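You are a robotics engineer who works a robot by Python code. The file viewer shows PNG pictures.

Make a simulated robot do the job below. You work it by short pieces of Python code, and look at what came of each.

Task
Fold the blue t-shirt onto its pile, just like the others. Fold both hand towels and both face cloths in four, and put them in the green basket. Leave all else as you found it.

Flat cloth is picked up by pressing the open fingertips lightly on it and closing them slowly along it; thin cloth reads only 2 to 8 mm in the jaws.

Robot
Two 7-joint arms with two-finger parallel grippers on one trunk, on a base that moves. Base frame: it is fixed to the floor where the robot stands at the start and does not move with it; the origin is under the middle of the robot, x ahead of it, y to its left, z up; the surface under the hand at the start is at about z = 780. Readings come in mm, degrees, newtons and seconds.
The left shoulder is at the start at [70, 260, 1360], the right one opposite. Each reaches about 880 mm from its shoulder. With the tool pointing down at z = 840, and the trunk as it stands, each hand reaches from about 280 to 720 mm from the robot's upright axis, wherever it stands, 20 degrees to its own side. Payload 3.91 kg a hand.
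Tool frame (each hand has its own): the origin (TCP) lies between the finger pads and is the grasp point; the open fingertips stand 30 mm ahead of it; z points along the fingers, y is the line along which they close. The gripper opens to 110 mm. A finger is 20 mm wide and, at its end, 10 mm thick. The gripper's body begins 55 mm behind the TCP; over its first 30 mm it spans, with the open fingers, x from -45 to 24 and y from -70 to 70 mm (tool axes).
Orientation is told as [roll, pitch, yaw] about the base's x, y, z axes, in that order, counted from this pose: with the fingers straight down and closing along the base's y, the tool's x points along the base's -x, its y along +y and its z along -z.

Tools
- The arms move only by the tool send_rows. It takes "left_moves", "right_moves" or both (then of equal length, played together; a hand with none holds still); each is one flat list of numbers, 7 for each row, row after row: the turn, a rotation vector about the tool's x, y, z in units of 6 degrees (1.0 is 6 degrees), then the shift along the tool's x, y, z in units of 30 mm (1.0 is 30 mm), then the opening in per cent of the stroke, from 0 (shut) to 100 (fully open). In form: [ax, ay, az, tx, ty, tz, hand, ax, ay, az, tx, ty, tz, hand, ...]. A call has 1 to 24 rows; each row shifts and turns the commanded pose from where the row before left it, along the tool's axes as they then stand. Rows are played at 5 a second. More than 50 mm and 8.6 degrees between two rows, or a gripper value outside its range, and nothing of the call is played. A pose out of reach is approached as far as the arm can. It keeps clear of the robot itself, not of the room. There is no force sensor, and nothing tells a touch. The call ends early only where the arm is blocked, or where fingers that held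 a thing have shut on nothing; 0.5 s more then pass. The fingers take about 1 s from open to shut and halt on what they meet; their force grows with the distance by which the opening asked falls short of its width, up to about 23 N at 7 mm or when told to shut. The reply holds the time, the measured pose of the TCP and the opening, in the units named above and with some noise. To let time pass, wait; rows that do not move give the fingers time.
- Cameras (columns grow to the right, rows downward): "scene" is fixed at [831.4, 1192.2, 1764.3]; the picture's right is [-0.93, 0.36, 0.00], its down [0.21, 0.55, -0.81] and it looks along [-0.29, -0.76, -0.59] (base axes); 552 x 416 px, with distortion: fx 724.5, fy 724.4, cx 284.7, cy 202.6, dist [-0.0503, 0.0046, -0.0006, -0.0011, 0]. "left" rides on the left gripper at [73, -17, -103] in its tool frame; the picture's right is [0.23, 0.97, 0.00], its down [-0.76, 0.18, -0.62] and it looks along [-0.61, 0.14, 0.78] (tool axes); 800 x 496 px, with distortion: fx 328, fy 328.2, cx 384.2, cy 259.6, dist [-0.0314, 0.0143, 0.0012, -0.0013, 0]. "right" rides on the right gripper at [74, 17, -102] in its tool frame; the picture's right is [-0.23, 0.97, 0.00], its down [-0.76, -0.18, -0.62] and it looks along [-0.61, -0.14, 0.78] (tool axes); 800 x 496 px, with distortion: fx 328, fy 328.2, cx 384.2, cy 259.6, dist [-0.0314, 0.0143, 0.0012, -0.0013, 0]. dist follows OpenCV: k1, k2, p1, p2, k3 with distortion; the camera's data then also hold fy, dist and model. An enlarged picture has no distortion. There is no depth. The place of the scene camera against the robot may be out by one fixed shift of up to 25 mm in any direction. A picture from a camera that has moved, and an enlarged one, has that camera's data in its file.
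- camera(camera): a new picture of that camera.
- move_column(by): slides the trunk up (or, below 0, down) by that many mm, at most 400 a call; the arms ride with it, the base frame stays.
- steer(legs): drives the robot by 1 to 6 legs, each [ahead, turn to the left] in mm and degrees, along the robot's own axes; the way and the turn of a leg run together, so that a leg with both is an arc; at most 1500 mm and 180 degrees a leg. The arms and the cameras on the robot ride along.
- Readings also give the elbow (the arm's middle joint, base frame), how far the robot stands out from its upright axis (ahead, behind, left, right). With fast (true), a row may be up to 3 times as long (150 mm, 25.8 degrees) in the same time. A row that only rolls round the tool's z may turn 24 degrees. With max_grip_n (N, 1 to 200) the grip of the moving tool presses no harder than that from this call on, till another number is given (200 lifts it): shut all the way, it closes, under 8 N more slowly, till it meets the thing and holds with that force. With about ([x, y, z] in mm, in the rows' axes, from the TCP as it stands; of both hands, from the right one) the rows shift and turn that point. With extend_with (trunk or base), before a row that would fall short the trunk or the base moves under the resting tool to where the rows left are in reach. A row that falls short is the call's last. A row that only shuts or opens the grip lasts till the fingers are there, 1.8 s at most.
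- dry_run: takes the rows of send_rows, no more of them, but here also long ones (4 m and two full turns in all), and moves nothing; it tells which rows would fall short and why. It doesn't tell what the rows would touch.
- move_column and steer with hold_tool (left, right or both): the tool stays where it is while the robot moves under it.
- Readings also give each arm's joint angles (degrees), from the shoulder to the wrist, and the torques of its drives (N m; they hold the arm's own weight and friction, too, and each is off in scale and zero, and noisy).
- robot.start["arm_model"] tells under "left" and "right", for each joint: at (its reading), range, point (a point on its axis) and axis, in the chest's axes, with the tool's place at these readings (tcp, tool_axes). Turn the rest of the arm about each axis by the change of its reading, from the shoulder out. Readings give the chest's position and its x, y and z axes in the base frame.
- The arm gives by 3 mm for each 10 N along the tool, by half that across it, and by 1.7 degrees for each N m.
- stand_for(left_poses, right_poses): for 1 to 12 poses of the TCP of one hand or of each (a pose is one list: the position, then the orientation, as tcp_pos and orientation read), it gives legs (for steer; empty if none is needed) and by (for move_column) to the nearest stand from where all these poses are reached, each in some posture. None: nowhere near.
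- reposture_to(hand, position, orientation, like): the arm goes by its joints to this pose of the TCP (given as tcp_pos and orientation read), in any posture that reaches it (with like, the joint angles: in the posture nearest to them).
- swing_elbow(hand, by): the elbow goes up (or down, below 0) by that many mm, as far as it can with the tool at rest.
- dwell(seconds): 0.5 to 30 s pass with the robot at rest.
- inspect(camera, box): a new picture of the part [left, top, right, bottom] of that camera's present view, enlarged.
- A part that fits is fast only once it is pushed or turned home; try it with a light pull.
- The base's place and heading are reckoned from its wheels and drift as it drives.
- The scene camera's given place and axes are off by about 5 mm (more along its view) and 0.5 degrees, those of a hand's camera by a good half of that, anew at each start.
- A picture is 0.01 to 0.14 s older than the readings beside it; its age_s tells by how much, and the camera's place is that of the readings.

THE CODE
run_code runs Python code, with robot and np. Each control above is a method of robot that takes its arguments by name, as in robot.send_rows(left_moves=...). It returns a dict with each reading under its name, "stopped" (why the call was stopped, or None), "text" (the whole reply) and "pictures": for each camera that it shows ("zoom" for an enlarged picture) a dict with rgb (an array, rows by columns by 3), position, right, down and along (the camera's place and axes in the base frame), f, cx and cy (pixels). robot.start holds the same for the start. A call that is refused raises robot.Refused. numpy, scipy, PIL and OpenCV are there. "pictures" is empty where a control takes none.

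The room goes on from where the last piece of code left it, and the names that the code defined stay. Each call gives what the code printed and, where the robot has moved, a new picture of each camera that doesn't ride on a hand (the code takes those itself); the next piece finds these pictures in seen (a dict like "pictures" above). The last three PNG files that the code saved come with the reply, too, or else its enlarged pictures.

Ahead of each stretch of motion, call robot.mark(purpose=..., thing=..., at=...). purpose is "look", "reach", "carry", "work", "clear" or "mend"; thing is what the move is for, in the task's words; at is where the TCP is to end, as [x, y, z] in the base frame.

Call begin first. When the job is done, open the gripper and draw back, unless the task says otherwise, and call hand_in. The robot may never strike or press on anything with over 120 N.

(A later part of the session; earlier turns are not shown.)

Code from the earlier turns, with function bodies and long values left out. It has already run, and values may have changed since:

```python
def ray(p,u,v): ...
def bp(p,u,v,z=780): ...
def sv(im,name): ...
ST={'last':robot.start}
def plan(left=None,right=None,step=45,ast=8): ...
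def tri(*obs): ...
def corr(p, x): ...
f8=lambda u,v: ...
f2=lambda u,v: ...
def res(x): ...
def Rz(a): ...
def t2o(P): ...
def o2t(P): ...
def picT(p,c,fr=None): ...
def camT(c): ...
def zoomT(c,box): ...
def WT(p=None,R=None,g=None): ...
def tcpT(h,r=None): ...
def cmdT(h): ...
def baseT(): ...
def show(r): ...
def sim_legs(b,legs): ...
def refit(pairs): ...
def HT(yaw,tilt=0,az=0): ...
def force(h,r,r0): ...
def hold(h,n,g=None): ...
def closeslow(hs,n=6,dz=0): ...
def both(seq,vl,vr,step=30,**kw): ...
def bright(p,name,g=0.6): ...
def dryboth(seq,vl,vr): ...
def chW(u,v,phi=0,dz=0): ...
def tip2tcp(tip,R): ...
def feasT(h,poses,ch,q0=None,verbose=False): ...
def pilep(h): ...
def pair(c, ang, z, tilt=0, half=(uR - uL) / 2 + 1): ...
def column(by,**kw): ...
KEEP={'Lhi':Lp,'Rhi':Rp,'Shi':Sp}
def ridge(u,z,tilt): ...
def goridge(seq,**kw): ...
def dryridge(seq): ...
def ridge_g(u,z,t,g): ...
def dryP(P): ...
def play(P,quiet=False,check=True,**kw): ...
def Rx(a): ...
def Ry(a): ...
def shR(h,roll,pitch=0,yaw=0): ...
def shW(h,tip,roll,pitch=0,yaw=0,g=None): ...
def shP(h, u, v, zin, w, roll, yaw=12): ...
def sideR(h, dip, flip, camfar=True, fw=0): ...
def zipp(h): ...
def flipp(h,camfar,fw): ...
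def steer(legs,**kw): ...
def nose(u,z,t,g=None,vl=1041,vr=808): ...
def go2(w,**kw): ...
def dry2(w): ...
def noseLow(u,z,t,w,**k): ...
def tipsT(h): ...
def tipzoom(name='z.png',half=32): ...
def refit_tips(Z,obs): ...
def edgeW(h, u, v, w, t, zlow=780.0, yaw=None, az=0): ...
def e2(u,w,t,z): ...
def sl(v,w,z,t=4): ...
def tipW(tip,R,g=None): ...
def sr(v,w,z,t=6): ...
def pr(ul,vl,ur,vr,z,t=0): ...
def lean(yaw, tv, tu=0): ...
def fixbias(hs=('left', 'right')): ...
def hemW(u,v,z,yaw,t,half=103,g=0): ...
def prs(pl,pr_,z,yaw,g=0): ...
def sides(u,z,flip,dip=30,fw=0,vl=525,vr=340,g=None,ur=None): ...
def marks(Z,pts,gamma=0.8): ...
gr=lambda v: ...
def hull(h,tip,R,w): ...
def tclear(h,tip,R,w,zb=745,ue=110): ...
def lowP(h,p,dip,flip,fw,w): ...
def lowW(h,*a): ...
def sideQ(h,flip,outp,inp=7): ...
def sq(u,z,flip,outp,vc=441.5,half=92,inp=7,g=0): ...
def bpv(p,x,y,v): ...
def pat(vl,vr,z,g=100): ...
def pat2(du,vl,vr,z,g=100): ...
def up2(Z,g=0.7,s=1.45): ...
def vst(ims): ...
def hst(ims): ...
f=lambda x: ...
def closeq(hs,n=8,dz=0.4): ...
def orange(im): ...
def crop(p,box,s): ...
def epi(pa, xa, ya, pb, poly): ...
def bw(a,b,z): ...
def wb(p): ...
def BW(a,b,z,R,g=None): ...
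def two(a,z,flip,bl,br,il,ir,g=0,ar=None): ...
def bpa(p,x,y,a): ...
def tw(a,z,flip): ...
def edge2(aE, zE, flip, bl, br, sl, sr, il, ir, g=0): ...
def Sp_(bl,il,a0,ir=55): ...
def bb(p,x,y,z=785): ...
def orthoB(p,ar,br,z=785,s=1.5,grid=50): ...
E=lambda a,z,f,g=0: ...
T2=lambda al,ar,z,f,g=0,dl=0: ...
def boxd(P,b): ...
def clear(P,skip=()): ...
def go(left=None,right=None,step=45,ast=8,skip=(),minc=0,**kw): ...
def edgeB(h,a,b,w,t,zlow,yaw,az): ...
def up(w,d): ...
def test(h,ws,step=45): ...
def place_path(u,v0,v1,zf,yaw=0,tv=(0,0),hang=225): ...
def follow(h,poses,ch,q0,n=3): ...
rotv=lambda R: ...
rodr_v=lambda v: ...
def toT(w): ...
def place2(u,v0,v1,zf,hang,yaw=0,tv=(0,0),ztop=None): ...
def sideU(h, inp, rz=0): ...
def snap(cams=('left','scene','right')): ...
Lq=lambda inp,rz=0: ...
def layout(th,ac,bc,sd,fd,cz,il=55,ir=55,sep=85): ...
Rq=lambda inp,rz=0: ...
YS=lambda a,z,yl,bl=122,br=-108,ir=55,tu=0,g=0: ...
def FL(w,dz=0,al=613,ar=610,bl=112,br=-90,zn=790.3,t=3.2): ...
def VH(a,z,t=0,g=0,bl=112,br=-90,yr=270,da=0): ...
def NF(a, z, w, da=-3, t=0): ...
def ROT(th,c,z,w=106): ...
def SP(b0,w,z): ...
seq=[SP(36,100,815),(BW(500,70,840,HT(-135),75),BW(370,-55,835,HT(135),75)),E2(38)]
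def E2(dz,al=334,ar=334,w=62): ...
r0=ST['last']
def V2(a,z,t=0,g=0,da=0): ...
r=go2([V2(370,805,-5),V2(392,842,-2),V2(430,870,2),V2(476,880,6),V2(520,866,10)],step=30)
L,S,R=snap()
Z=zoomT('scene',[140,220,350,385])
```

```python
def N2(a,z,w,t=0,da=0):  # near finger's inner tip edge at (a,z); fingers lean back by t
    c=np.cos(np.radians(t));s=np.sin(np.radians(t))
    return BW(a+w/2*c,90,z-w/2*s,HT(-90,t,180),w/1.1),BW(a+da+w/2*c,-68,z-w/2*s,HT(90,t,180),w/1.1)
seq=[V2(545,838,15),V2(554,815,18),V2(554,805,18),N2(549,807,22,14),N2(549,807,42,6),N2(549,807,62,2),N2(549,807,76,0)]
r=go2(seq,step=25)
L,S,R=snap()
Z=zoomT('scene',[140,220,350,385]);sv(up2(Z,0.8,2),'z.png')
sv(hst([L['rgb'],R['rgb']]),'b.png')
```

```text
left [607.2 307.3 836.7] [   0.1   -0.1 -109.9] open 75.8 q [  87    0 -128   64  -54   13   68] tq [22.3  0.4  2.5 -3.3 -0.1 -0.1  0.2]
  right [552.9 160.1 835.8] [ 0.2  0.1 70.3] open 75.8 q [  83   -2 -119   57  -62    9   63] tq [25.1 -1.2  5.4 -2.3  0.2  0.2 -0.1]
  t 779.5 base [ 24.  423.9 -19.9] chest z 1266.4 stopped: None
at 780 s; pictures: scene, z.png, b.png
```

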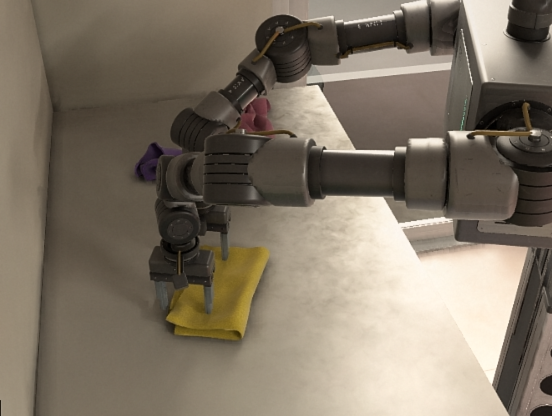

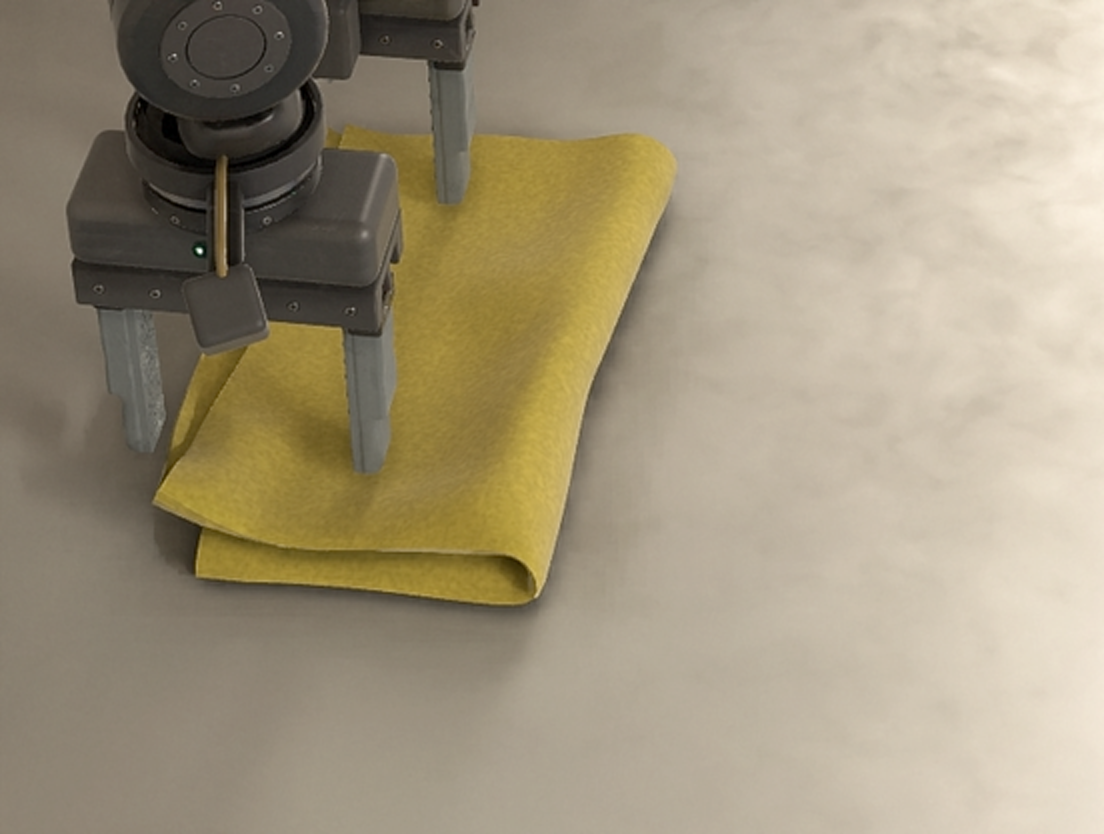

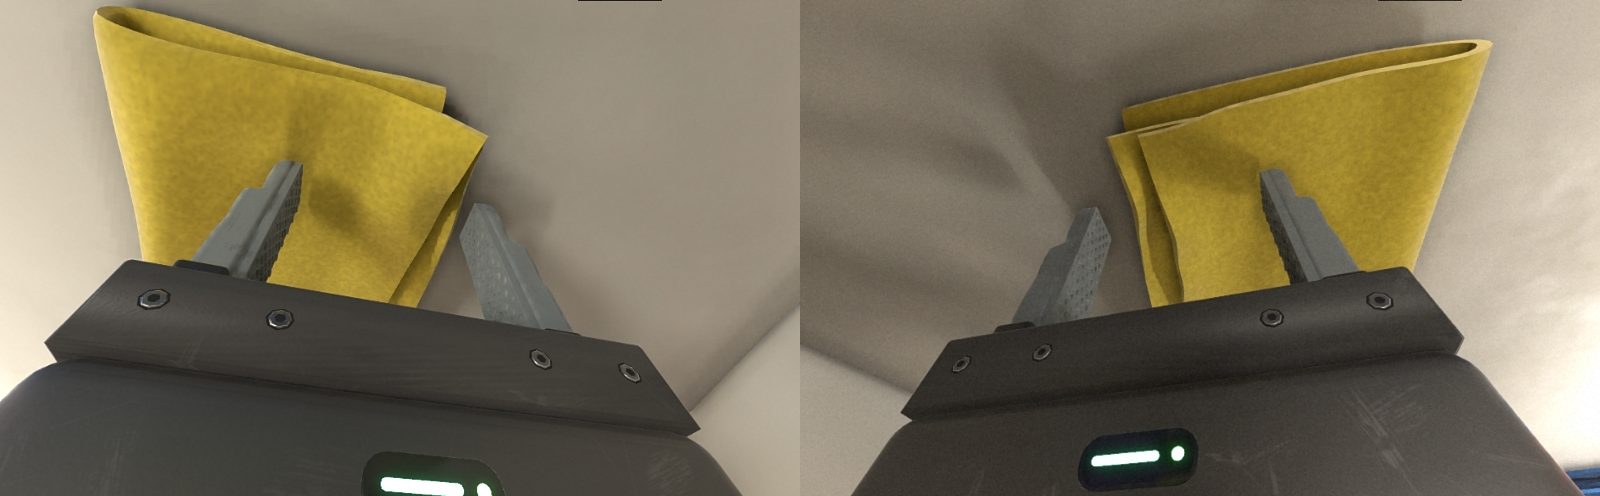

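```python
print(KEEP.keys())
Zpu,Zpi=KEEP['Zpu'],KEEP['Zpi']
sv(up2(Zpu,0.55,2),'z.png');sv(up2(Zpi,0.65,2),'z2.png')
sv(hst([orthoB(Zpu,(520,900),(-560,-200),790,2),orthoB(Zpi,(480,860),(-900,-540),790,2)]),'a.png')
```

```text
dict_keys(['Lhi', 'Rhi', 'Shi', 'Lpile', 'Rpile', 'Lsh', 'Rsh', 'Lp2', 'Rp2', 'Lo', 'Ro', 'Ldone', 'Rdone', 'Scl', 'Zor', 'Zpu', 'Zye', 'Zpi', 'Lor', 'Sor', 'Lbask1', 'Rye'])
at 780 s; pictures: z.png, z2.png, a.png
```

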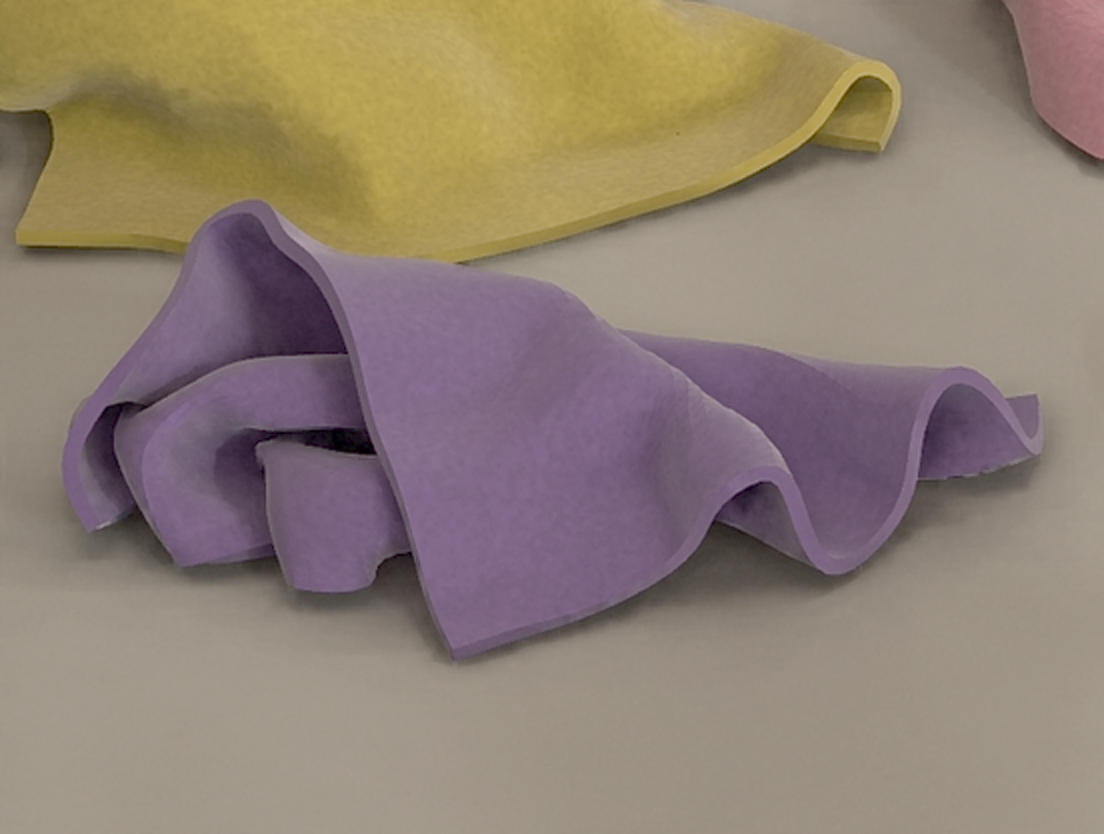

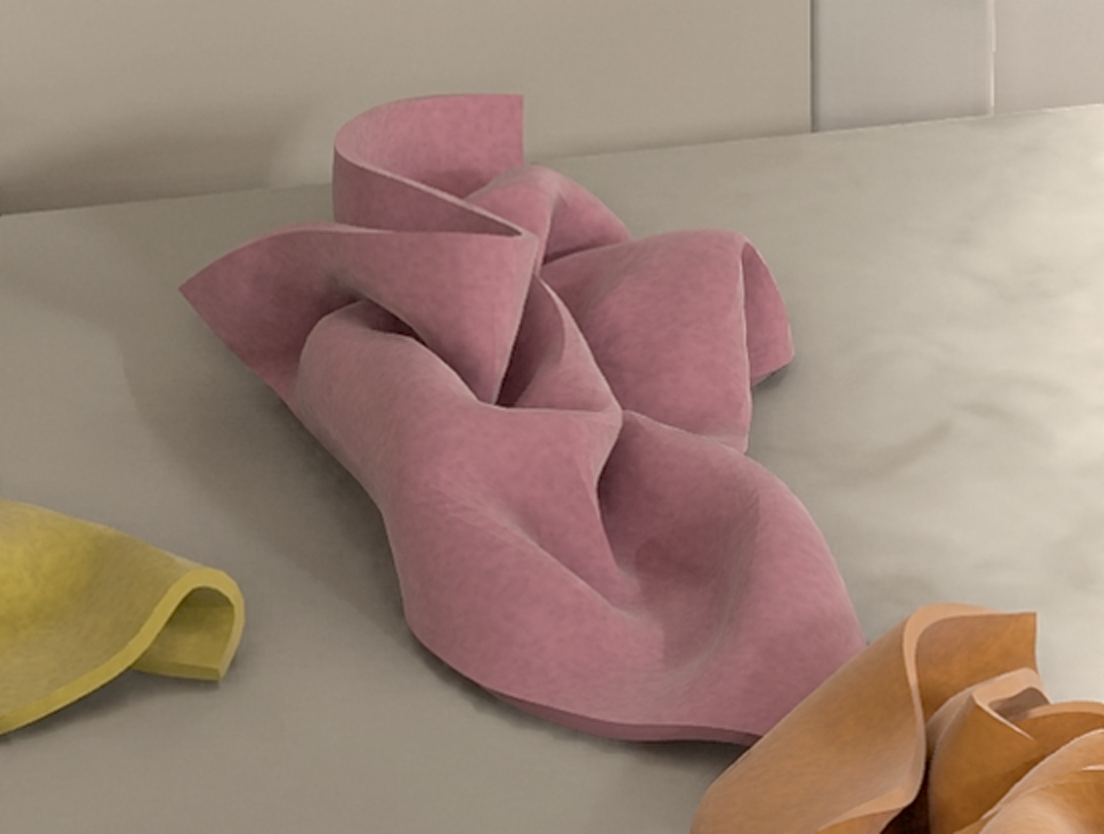

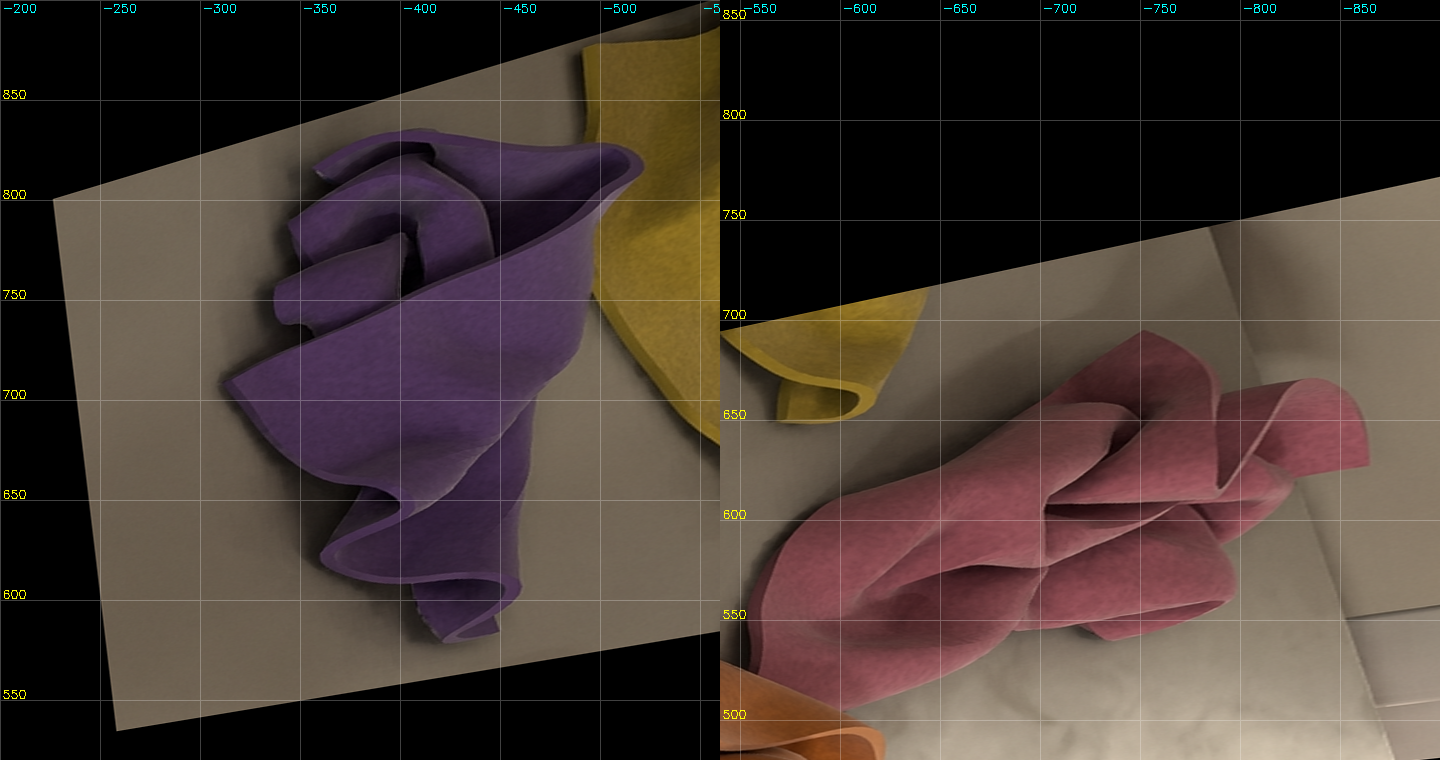

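```python
G=lambda dz,a=535,b=146: up(edgeB('left',a,b,84,11,780.5,0,-90),dz)
robot.mark(purpose='reach',thing='yellow hand towel',at=G(0)[0].tolist())
l=[N2(549,835,78)[0],BW(555,100,860,HT(-45,5,-90),76),G(55)]
rr=[N2(549,835,76)[1],BW(595,-220,895,HT(90),65),BW(600,-390,915,HT(90),55)]
r=go(l,rr,ast=8.4)
L,S,R=snap()
sv(orthoB(L,(400,680),(-150,220),798,2.5),'a.png')
Z=zoomT('scene',[140,220,350,385]);sv(up2(Z,0.8,2),'z.png')
bright(R,'r.png',0.7)
```

```text
left [564.7 345.2 874.5] [-11.    0.2 -19.8] open 84.7 q [  80   20 -101   86  -65   -3  155] tq [20.9  0.2  4.4 -0.4  0.4 -0.1  0.2]
  right [ 455.6 -147.4  944.2] [ 0.3 -0.1 70.3] open 59.8 q [  98   36 -121   72  -66   14   37] tq [23.2 -1.8  7.2 -2.8  0.1  0.1  0.1]
  t 783.1 base [ 24.  423.9 -19.9] chest z 1267.4 stopped: None
at 783 s; pictures: scene, a.png, z.png, r.png
```

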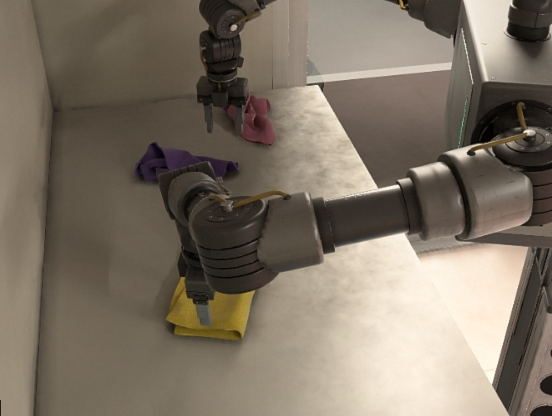

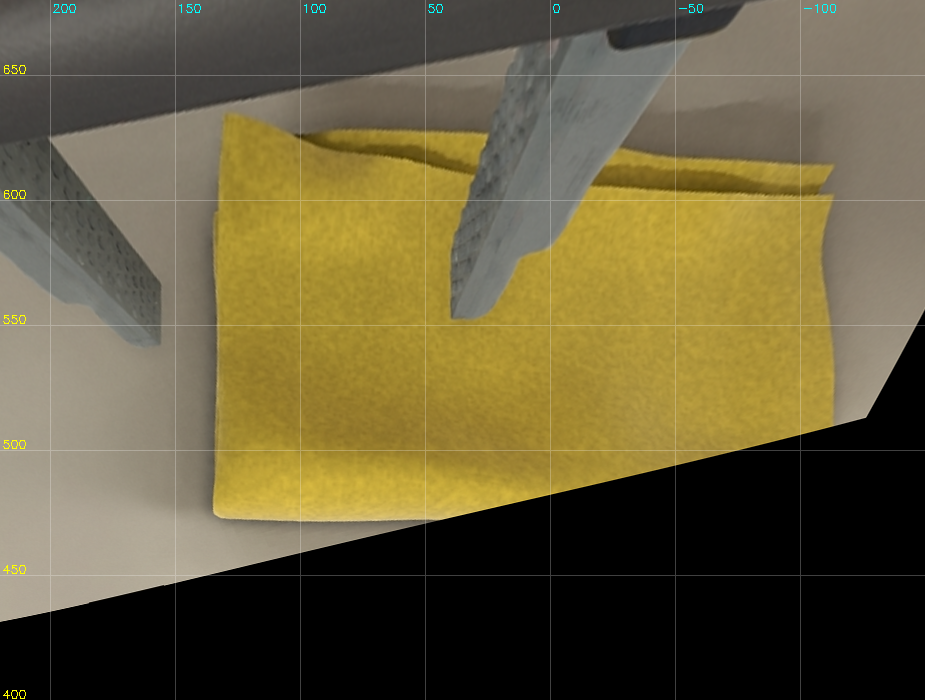

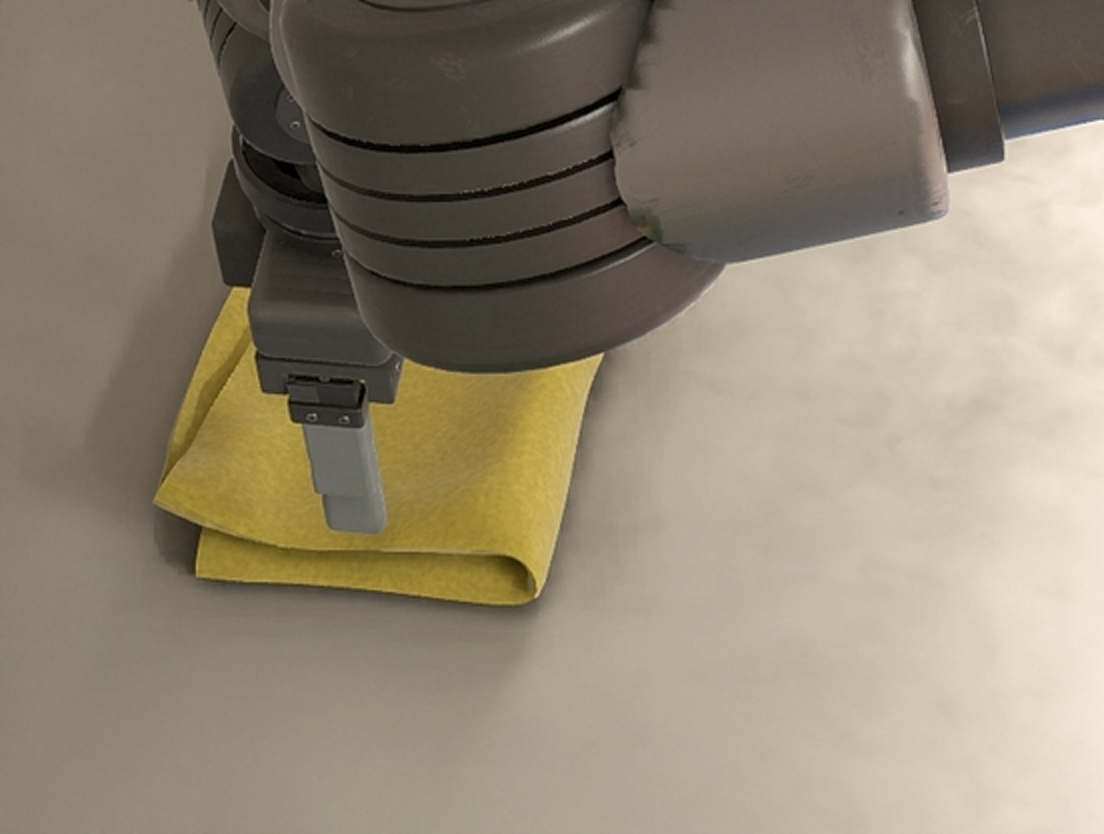

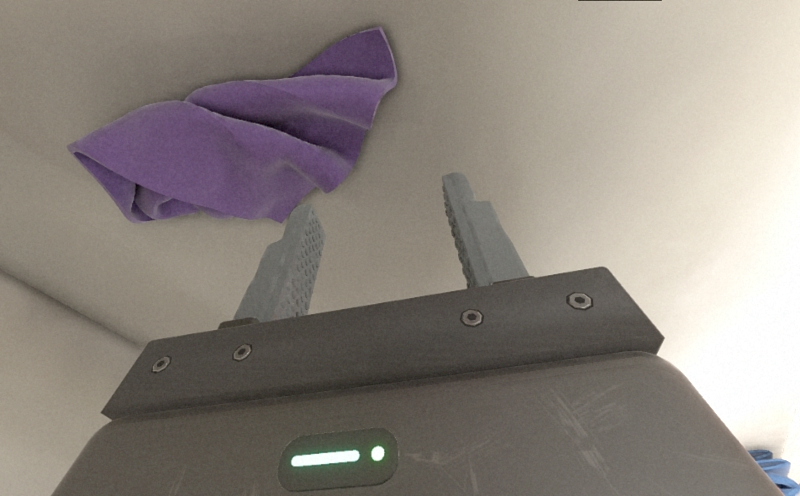

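```python
KEEP['Rpu']=R
r0=ST['last']
r=go([G(18,544,143),G(0,544,143),G(0,544,143)],step=22,quiet=True)
print(force('left',r,r0).round(1))
r=closeq(('left',),9,0.4)
L,S=snap(('left','scene'))
Z=zoomT('scene',[140,220,350,385]);sv(up2(Z,0.8,2),'z.png')
sv(L['rgb'],'b.png')
```

```text
[0.2 1.1 0. ]
  left [571.8 338.8 821.1] [-11.4   0.2 -19.6] open 14.3 q [  76   17 -104   78  -59   -3  150] tq [18.2  1.4  3.2 -0.6 -0.1 -0.4  0.2]
  right [ 455.3 -147.4  944.1] [ 0.3 -0.1 70.3] open 59.8 q [  98   36 -121   72  -66   14   37] tq [23.6 -1.7  6.9 -2.9  0.1  0.2  0. ]
  t 792.8 base [ 24.  423.9 -19.9] chest z 1266.4 stopped: None
at 793 s; pictures: scene, z.png, b.png
```

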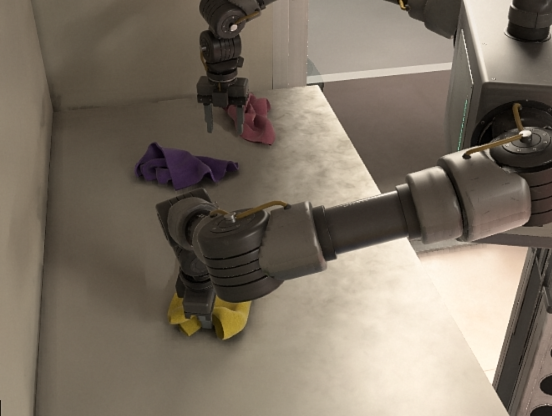

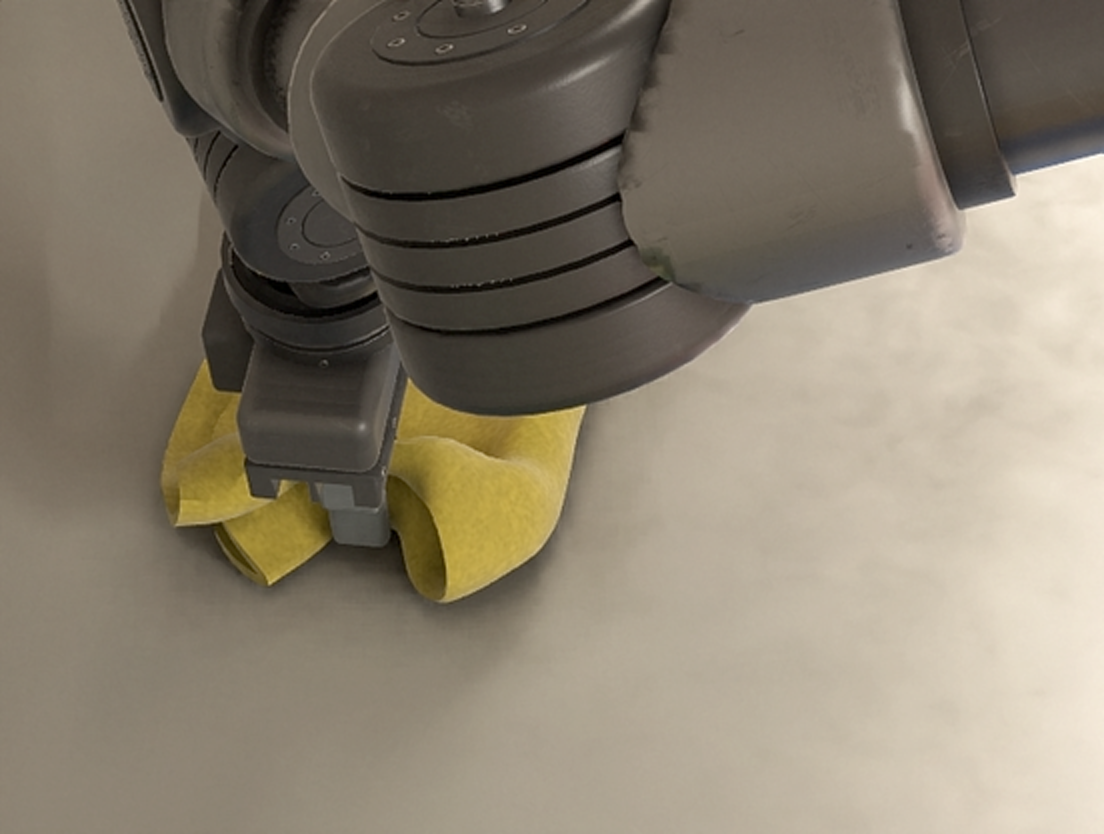

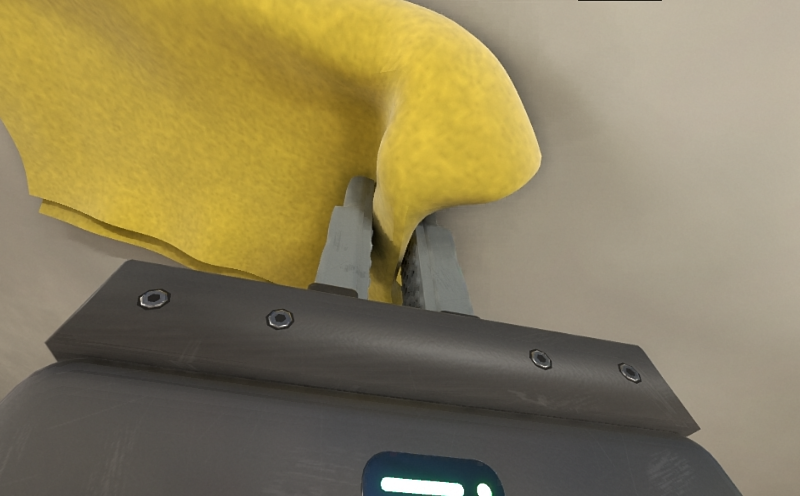

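```python
robot.mark(purpose='carry',thing='yellow hand towel',at=t2o([664,995,860]).tolist())
l=[BW(544,95,850,HT(0,8,-90),0),BW(540,85,940,HT(0,3,-90)),BW(530,110,1040,HT(-2)),tipW([555,480,1105],HT(-17))]
r=go(l,step=42)
L,S=snap(('left','scene'))
Z=zoomT('scene',[80,150,330,416]);sv(up2(Z,0.8,2),'z.png')
sv(L['rgb'],'b.png')
```

```text
left [ 556.1  478.6 1133. ] [ -0.1   0.1 -17.3] open 13.6 q [ 124   32 -115  114  -73   24  172] tq [17.1 -3.2  4.  -4.5 -0.3 -0.2  0.3]
  right [ 456.2 -147.8  943. ] [ 0.4 -0.1 70.3] open 59.8 q [  98   36 -122   72  -66   14   37] tq [24.3 -1.8  7.2 -3.1  0.2  0.2 -0. ]
  t 795.9 base [ 24.  423.9 -19.9] chest z 1266.9 stopped: None
  err left [ 0.8 -1.5 -2. ]
at 800 s; pictures: scene, z.png, b.png
```

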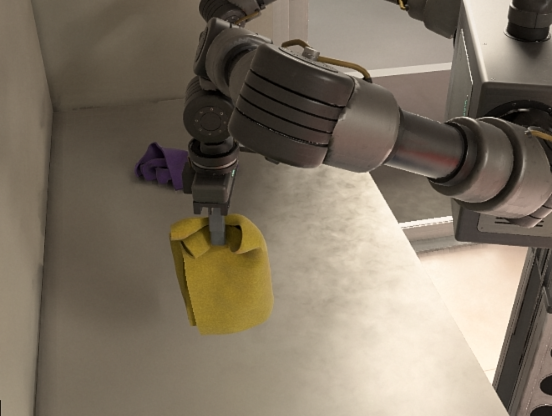

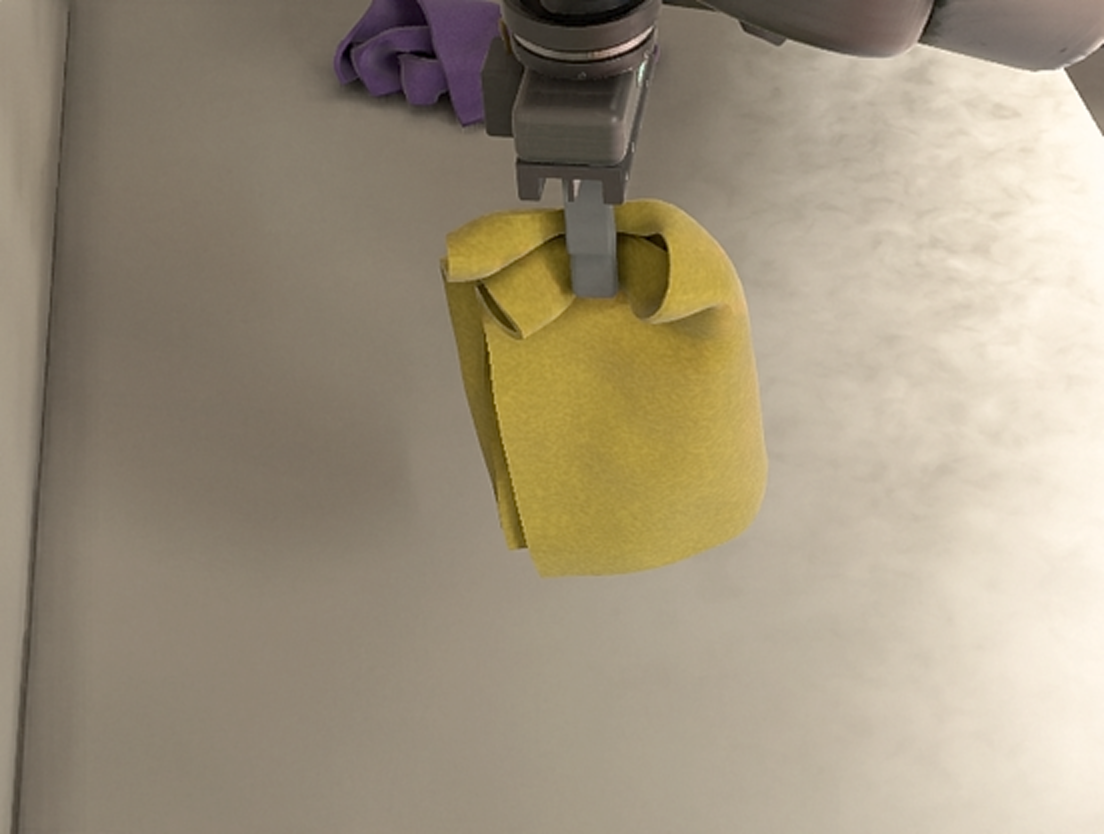

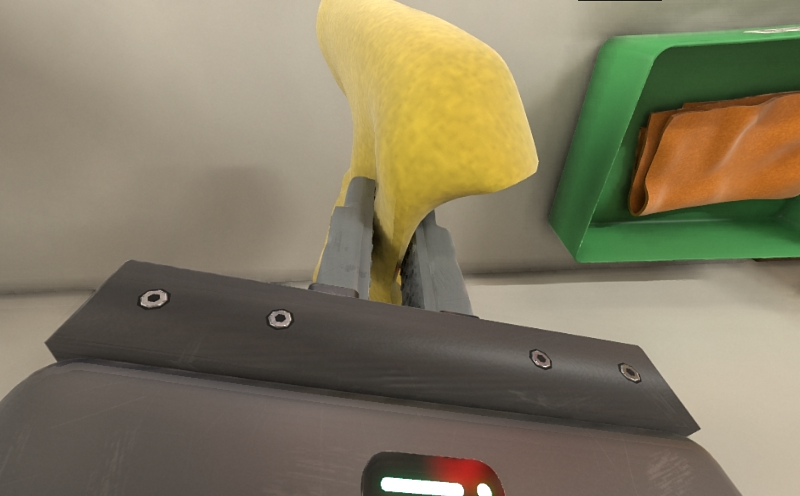

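```python
def bpV(p,x,y,v):
    o,d=ray(p,x,y);return (o+d*(v-o[1])/d[1]).round()
print(bpV(Z,540/2,577/2,487),bpV(Z,700/2,555/2,475),bpV(Z,765/2,480/2,465),bpV(Z,507/2,548/2,475),bpV(Z,445/2,260/2,500))
print('orange',bp(L,632,213,800).round(),bp(L,640,128,792).round(),bp(L,652,113,792).round(),bp(L,797,92,805).round(),bp(L,797,197,805).round())
print('rim',bp(L,578,262,876).round(),bp(L,612,38,876).round())
ws=[tipW([575,620,1115],HT(-18))]+place2(668,790,985,806,190,0,(0,-6),ztop=1105)
print(test('left',ws));print(clear(plan(ws),()))
```

```text
[597. 487. 917.] [511. 475. 901.] [473. 465. 938.] [612. 475. 929.] [ 626.  500. 1141.]
orange [758. 844. 800.] [632. 810. 792.] [613. 817. 792.] [596. 967. 805.] [ 740. 1068.  805.]
rim [787. 737. 876.] [520. 689. 876.]
ok
{('left', 'basket'): -49}
at 800 s; pictures: scene
```

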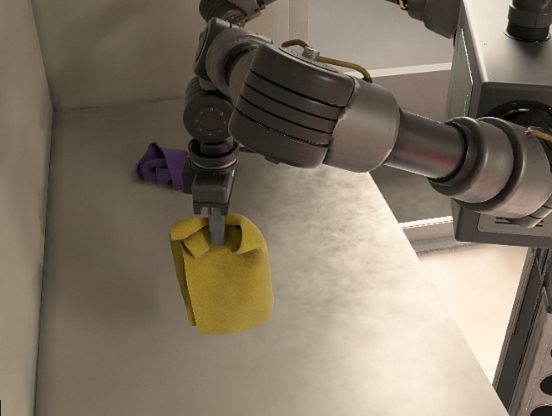

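```python
ws=[tipW([590,620,1112],HT(-17))]+place2(680,797,989,804,200,0,(0,-6),ztop=1105)
print(test('left',ws))
r=go(ws[:3],skip=('basket',),step=42)
L=snap(('left',))[0];sv(L['rgb'],'b.png')
```

```text
ok
  left [ 680.3  796.4 1049.8] [ 0.2 -0.1  0.1] open 13.6 q [ 124   60 -138   83  -74   18  129] tq [ 15.6 -13.8   3.8  -4.1  -0.2  -0.2   0.3]
  right [ 456.2 -146.6  943.8] [ 0.3  0.  70.3] open 59.8 q [  98   36 -122   72  -66   14   37] tq [24.  -1.8  6.9 -3.1  0.1  0.2 -0. ]
  t 802.6 base [ 24.  423.9 -19.9] chest z 1266.5 stopped: None
at 805 s; pictures: scene, b.png
```

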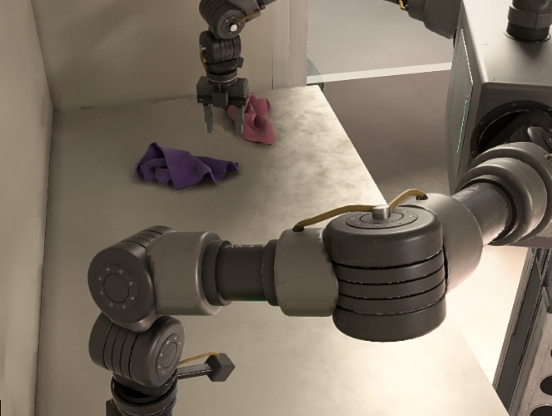

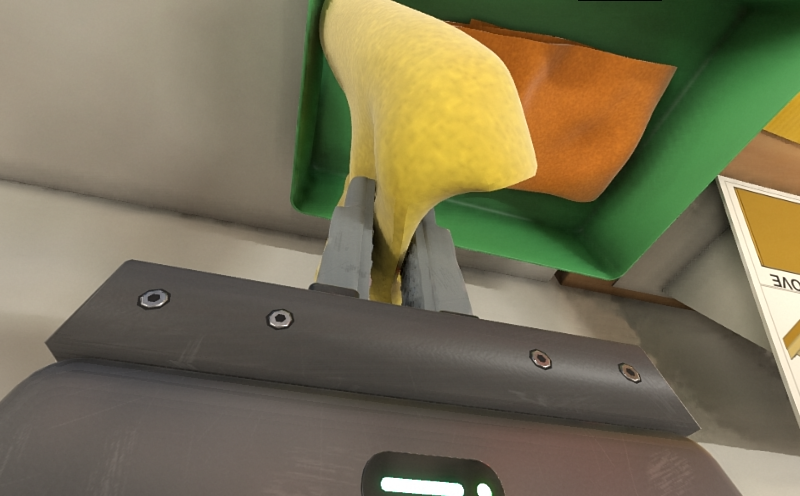

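```python
ws=[tipW([680,812,998],lean(0,0)),tipW([680,865,966],lean(0,0)),tipW([680,945,895],lean(0,-3))]
r=go(ws,skip=('basket',),step=32)
L=snap(('left',))[0];sv(L['rgb'],'b.png')
```

```text
left [681.3 946.  922.8] [-3.   0.2 -0. ] open 13.6 q [  95   66 -126   51  -66   24   99] tq [14.3 -1.6  2.5 -4.  -0.2 -0.2  0.4]
  right [ 456.1 -146.6  944. ] [ 0.3  0.  70.3] open 59.8 q [  98   36 -122   72  -66   14   37] tq [23.3 -1.6  6.1 -2.8  0.3  0.2 -0. ]
  t 806.9 base [ 24.  423.9 -19.9] chest z 1265.7 stopped: None
  err left [ 1.2 -0.8 -2.2]
at 807 s; pictures: scene, b.png
```

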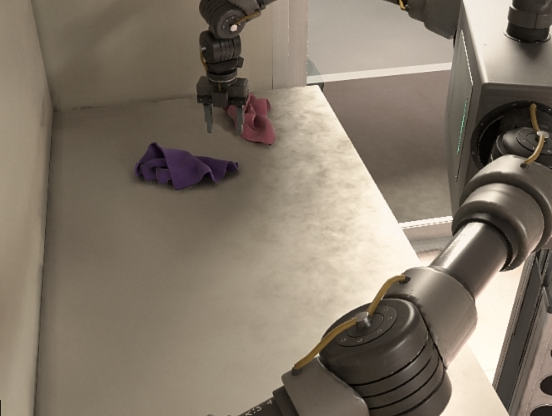

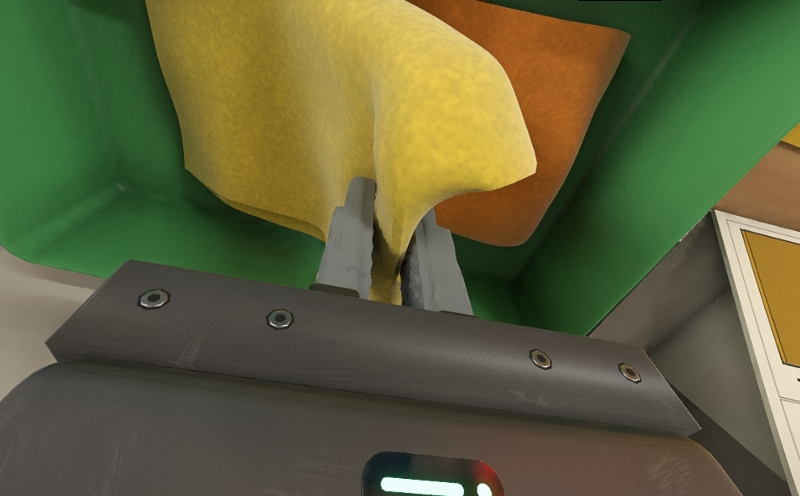

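```python
print(bp(L,186,168,820).round(),bp(L,147,0,825).round(),bp(L,322,238,830).round(),'orange',bp(L,630,34,795).round(),bp(L,520,245,812).round())
```

```text
[729. 811. 820.] [637. 806. 825.] [754. 910. 830.] orange [ 591. 1060.  795.] [ 732. 1060.  812.]
at 807 s; pictures: none, as the robot has not moved
```

```python
ws=[tipW([680,985,862],lean(0,-5)),tipW([680,1003,843],lean(0,-6)),tipW([680,1002,830],lean(0,-6))]
r0=ST['last'];r=go(ws,skip=('basket',),step=25,quiet=True);print(force('left',r,r0).round(1))
robot.mark(purpose='clear',thing='yellow hand towel',at=t2o([640,900,1015]).tolist())
ws=[tipW([680,1008,832],lean(0,-6),28),tipW([680,1016,836],lean(0,-5),48),tipW([680,1022,846],lean(0,-4),62),tipW([678,1020,880],lean(0,-3),68),tipW([665,980,945],lean(0,0),68),tipW([640,900,985],lean(0,0),68)]
print(test('left',ws))
r=go(ws[:4],skip=('basket',),step=36)
L=snap(('left',))[0];sv(L['rgb'],'b.png')
```

```text
[-10.2   8.6  15.6]
ok
  left [ 677.6 1020.4  908.3] [-3.   0.   0.4] open 75.1 q [  80   57 -136   19  -59   50   88] tq [13.9  4.7 -0.3 -6.1  0.  -0.1  0.3]
  right [ 455.4 -147.2  943.7] [ 0.3 -0.1 70.3] open 59.8 q [  98   36 -122   72  -66   14   37] tq [23.8 -1.3  6.9 -2.4  0.2  0.2 -0. ]
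  t 810.2 base [ 24.  423.9 -19.9] chest z 1266.6 stopped: None
at 810 s; pictures: scene, b.png
```

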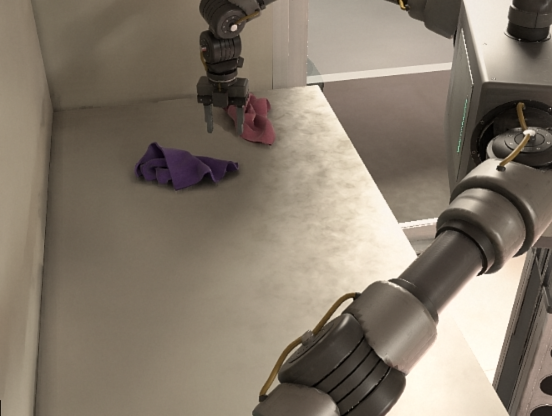

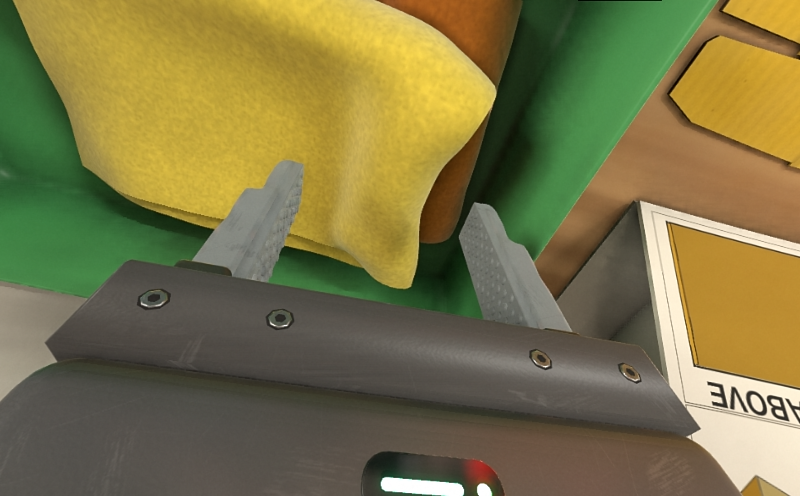

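```python
L1=L
Z1=zoomT('left',[250,0,560,310]);sv(up2(Z1,0.8,1.6),'z.png');print(Z1['rgb'].shape)
for z in (830,845,860): print(z,bp(L,495,92,z).round(),bp(L,432,190,z).round(),bp(L,410,288,z).round(),bp(L,335,170,z).round(),bp(L,332,245,z).round(),bp(L,83,163,z).round())
print(wb(L['position']),L['position'])
```

```text
(499, 800, 3)
830 [ 629. 1060.  830.] [ 688. 1047.  830.] [ 767. 1057.  830.] [690. 988. 830.] [744. 994. 830.] [725. 838. 830.]
845 [ 627. 1055.  845.] [ 681. 1043.  845.] [ 754. 1053.  845.] [684. 990. 845.] [733. 996. 845.] [716. 852. 845.]
860 [ 625. 1051.  860.] [ 674. 1040.  860.] [ 741. 1049.  860.] [677. 992. 860.] [722. 997. 860.] [706. 866. 860.]
[ 349.6  748.2 1010.5] [ 607.6 1008.2 1010.5]
at 810 s; pictures: z.png
```

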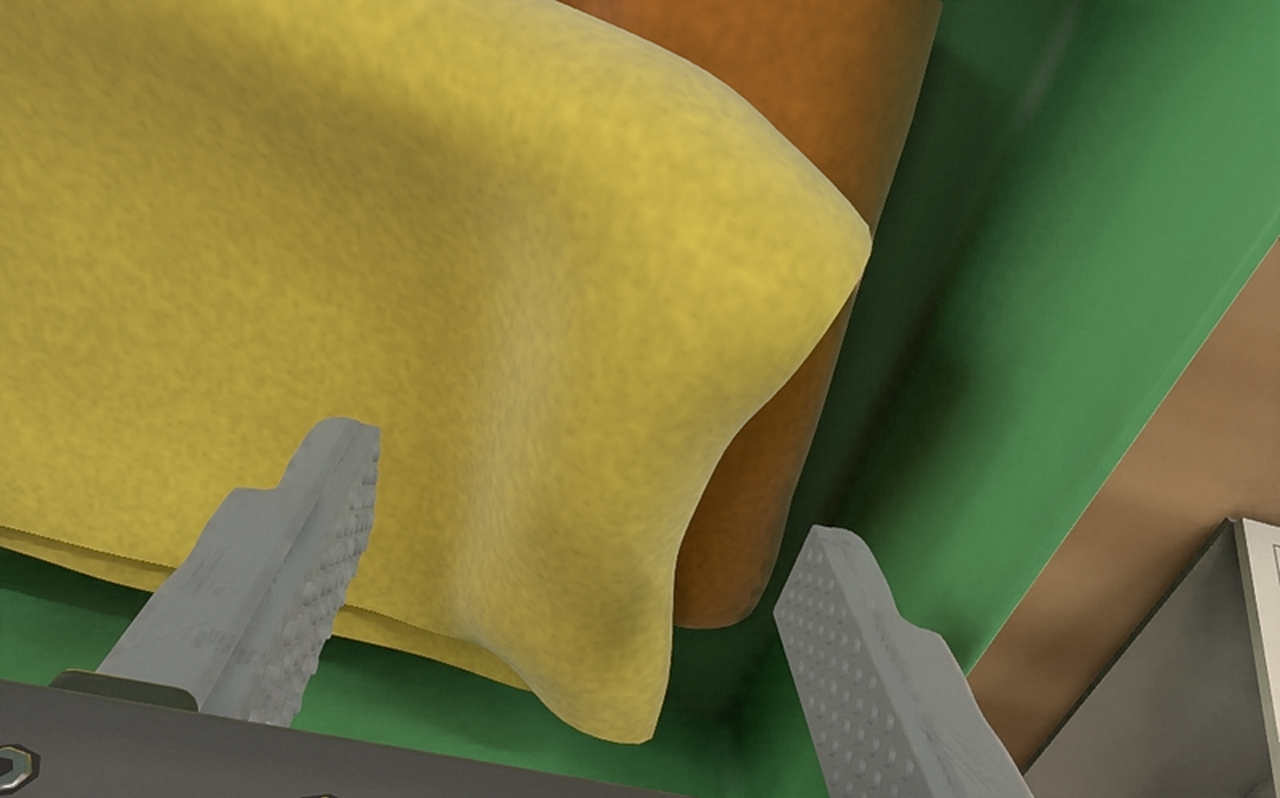

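```python
r=go([tipW([665,980,945],lean(0,0),68),tipW([645,890,990],lean(0,0),68)],skip=('basket',),step=42)
L=snap(('left',))[0];sv(up2(L,0.8,1.8),'b.png');KEEP['Lbask2']=L
```

```text
left [ 645.3  888.8 1019.1] [ 0.3 -0.1  0.1] open 75.1 q [ 116   74 -123   79  -84    8  113] tq [ 12.1 -11.2   4.3  -2.1  -0.2  -0.2   0.2]
  right [ 455.8 -147.3  943.4] [ 0.4 -0.1 70.3] open 59.8 q [  98   36 -122   72  -66   14   37] tq [24.3 -1.3  6.6 -2.5  0.1  0.2  0. ]
  t 811.8 base [ 24.  423.9 -19.9] chest z 1265.7 stopped: None
at 812 s; pictures: scene, b.png
```

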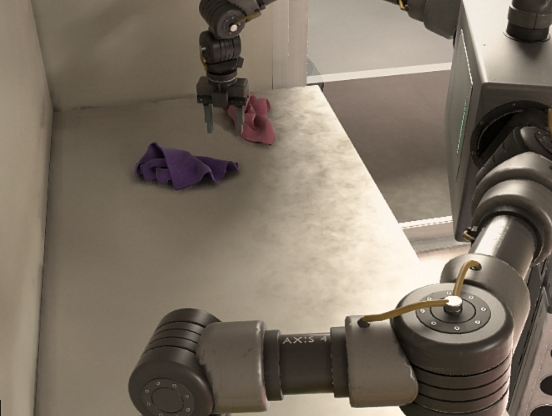

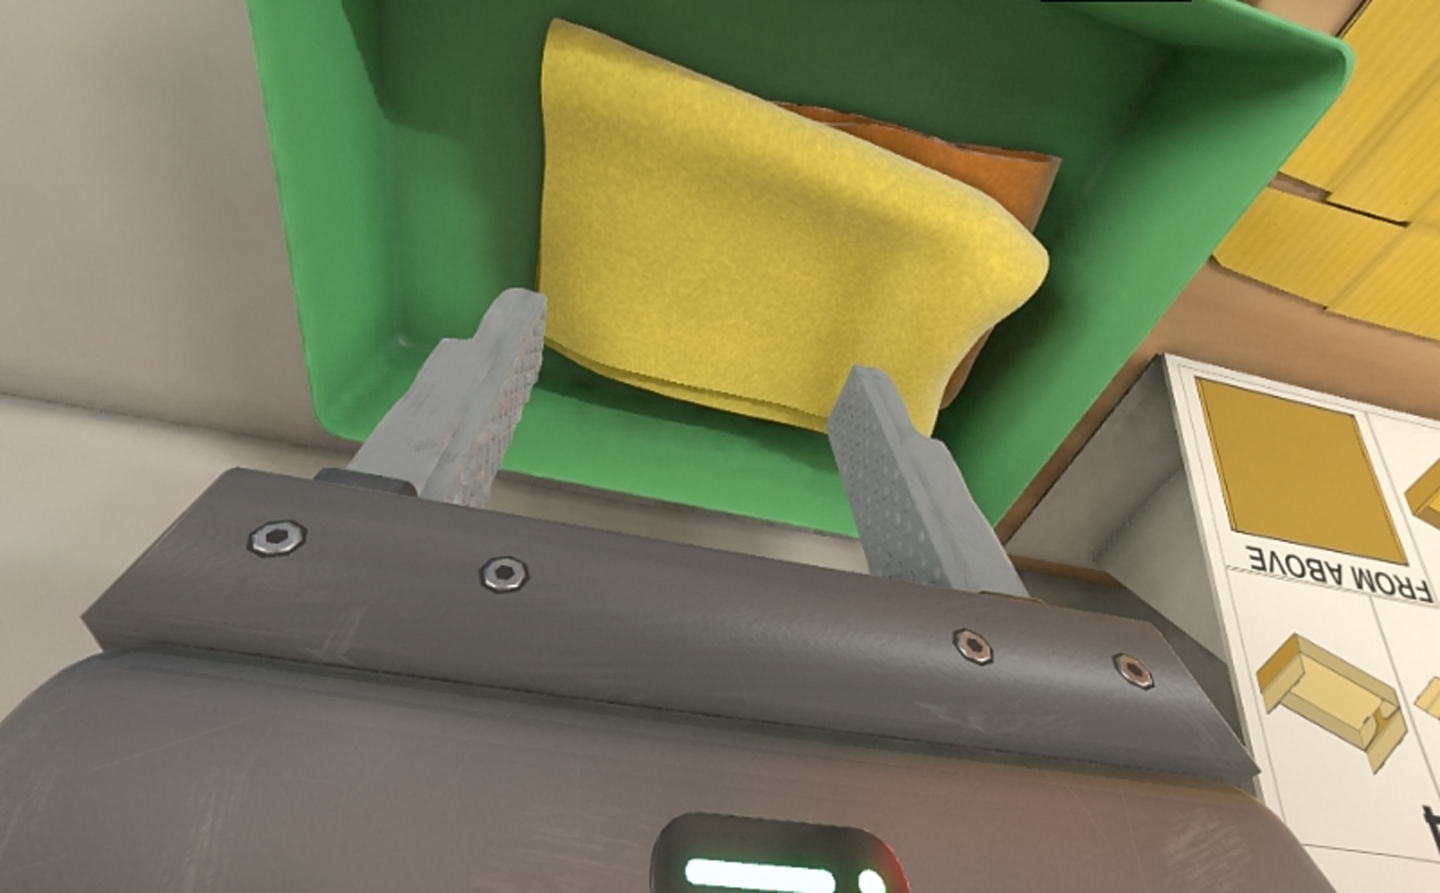

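```python
L2=L
print('corner',tri((L1,495,92),(L2,1048/1.8,262/1.8)))
print('orange corner',bp(L2,1061/1.8,158/1.8,792).round())
print('far-near corner',tri((L1,83,163),(L2,548/1.8,343/1.8)))
print(epi(L1,432,190,L2,[(1040/1.8,285/1.8),(990/1.8,325/1.8),(950/1.8,375/1.8),(935/1.8,430/1.8)]))
print(epi(L1,420,30,L2,[(800/1.8,113/1.8),(900/1.8,155/1.8),(990/1.8,197/1.8),(1040/1.8,243/1.8)]))
print(epi(L1,200,215,L2,[(600/1.8,365/1.8),(700/1.8,388/1.8),(830/1.8,418/1.8)]))
print(bp(L2,555/1.8,18/1.8,810).round())
R=camT('right');ZR=zoomT('right',[230,0,430,200]);ZS=zoomT('scene',[180,135,255,200])
sv(up2(ZR,0.6,1.5),'z.png');sv(up2(ZS,0.55,1.8),'z2.png');print(ZR['rgb'].shape,ZS['rgb'].shape)
```

```text
corner (array([ 627.4, 1053.8,  850.1]), [0.8, 0.8])
orange corner [ 591. 1068.  792.]
far-near corner (array([736.4, 827.7, 820.5]), [4.0, 4.0])
(array([ 680., 1043.,  847.]), 0.2, array([538., 196.]))
(array([ 616., 1020.,  751.]), 0.0, array([515.,  93.]))
(array([741., 908., 834.]), 0.1, array([382., 214.]))
[594. 816. 810.]
(499, 800, 3) (417, 552, 3)
at 812 s; pictures: z.png, z2.png
```

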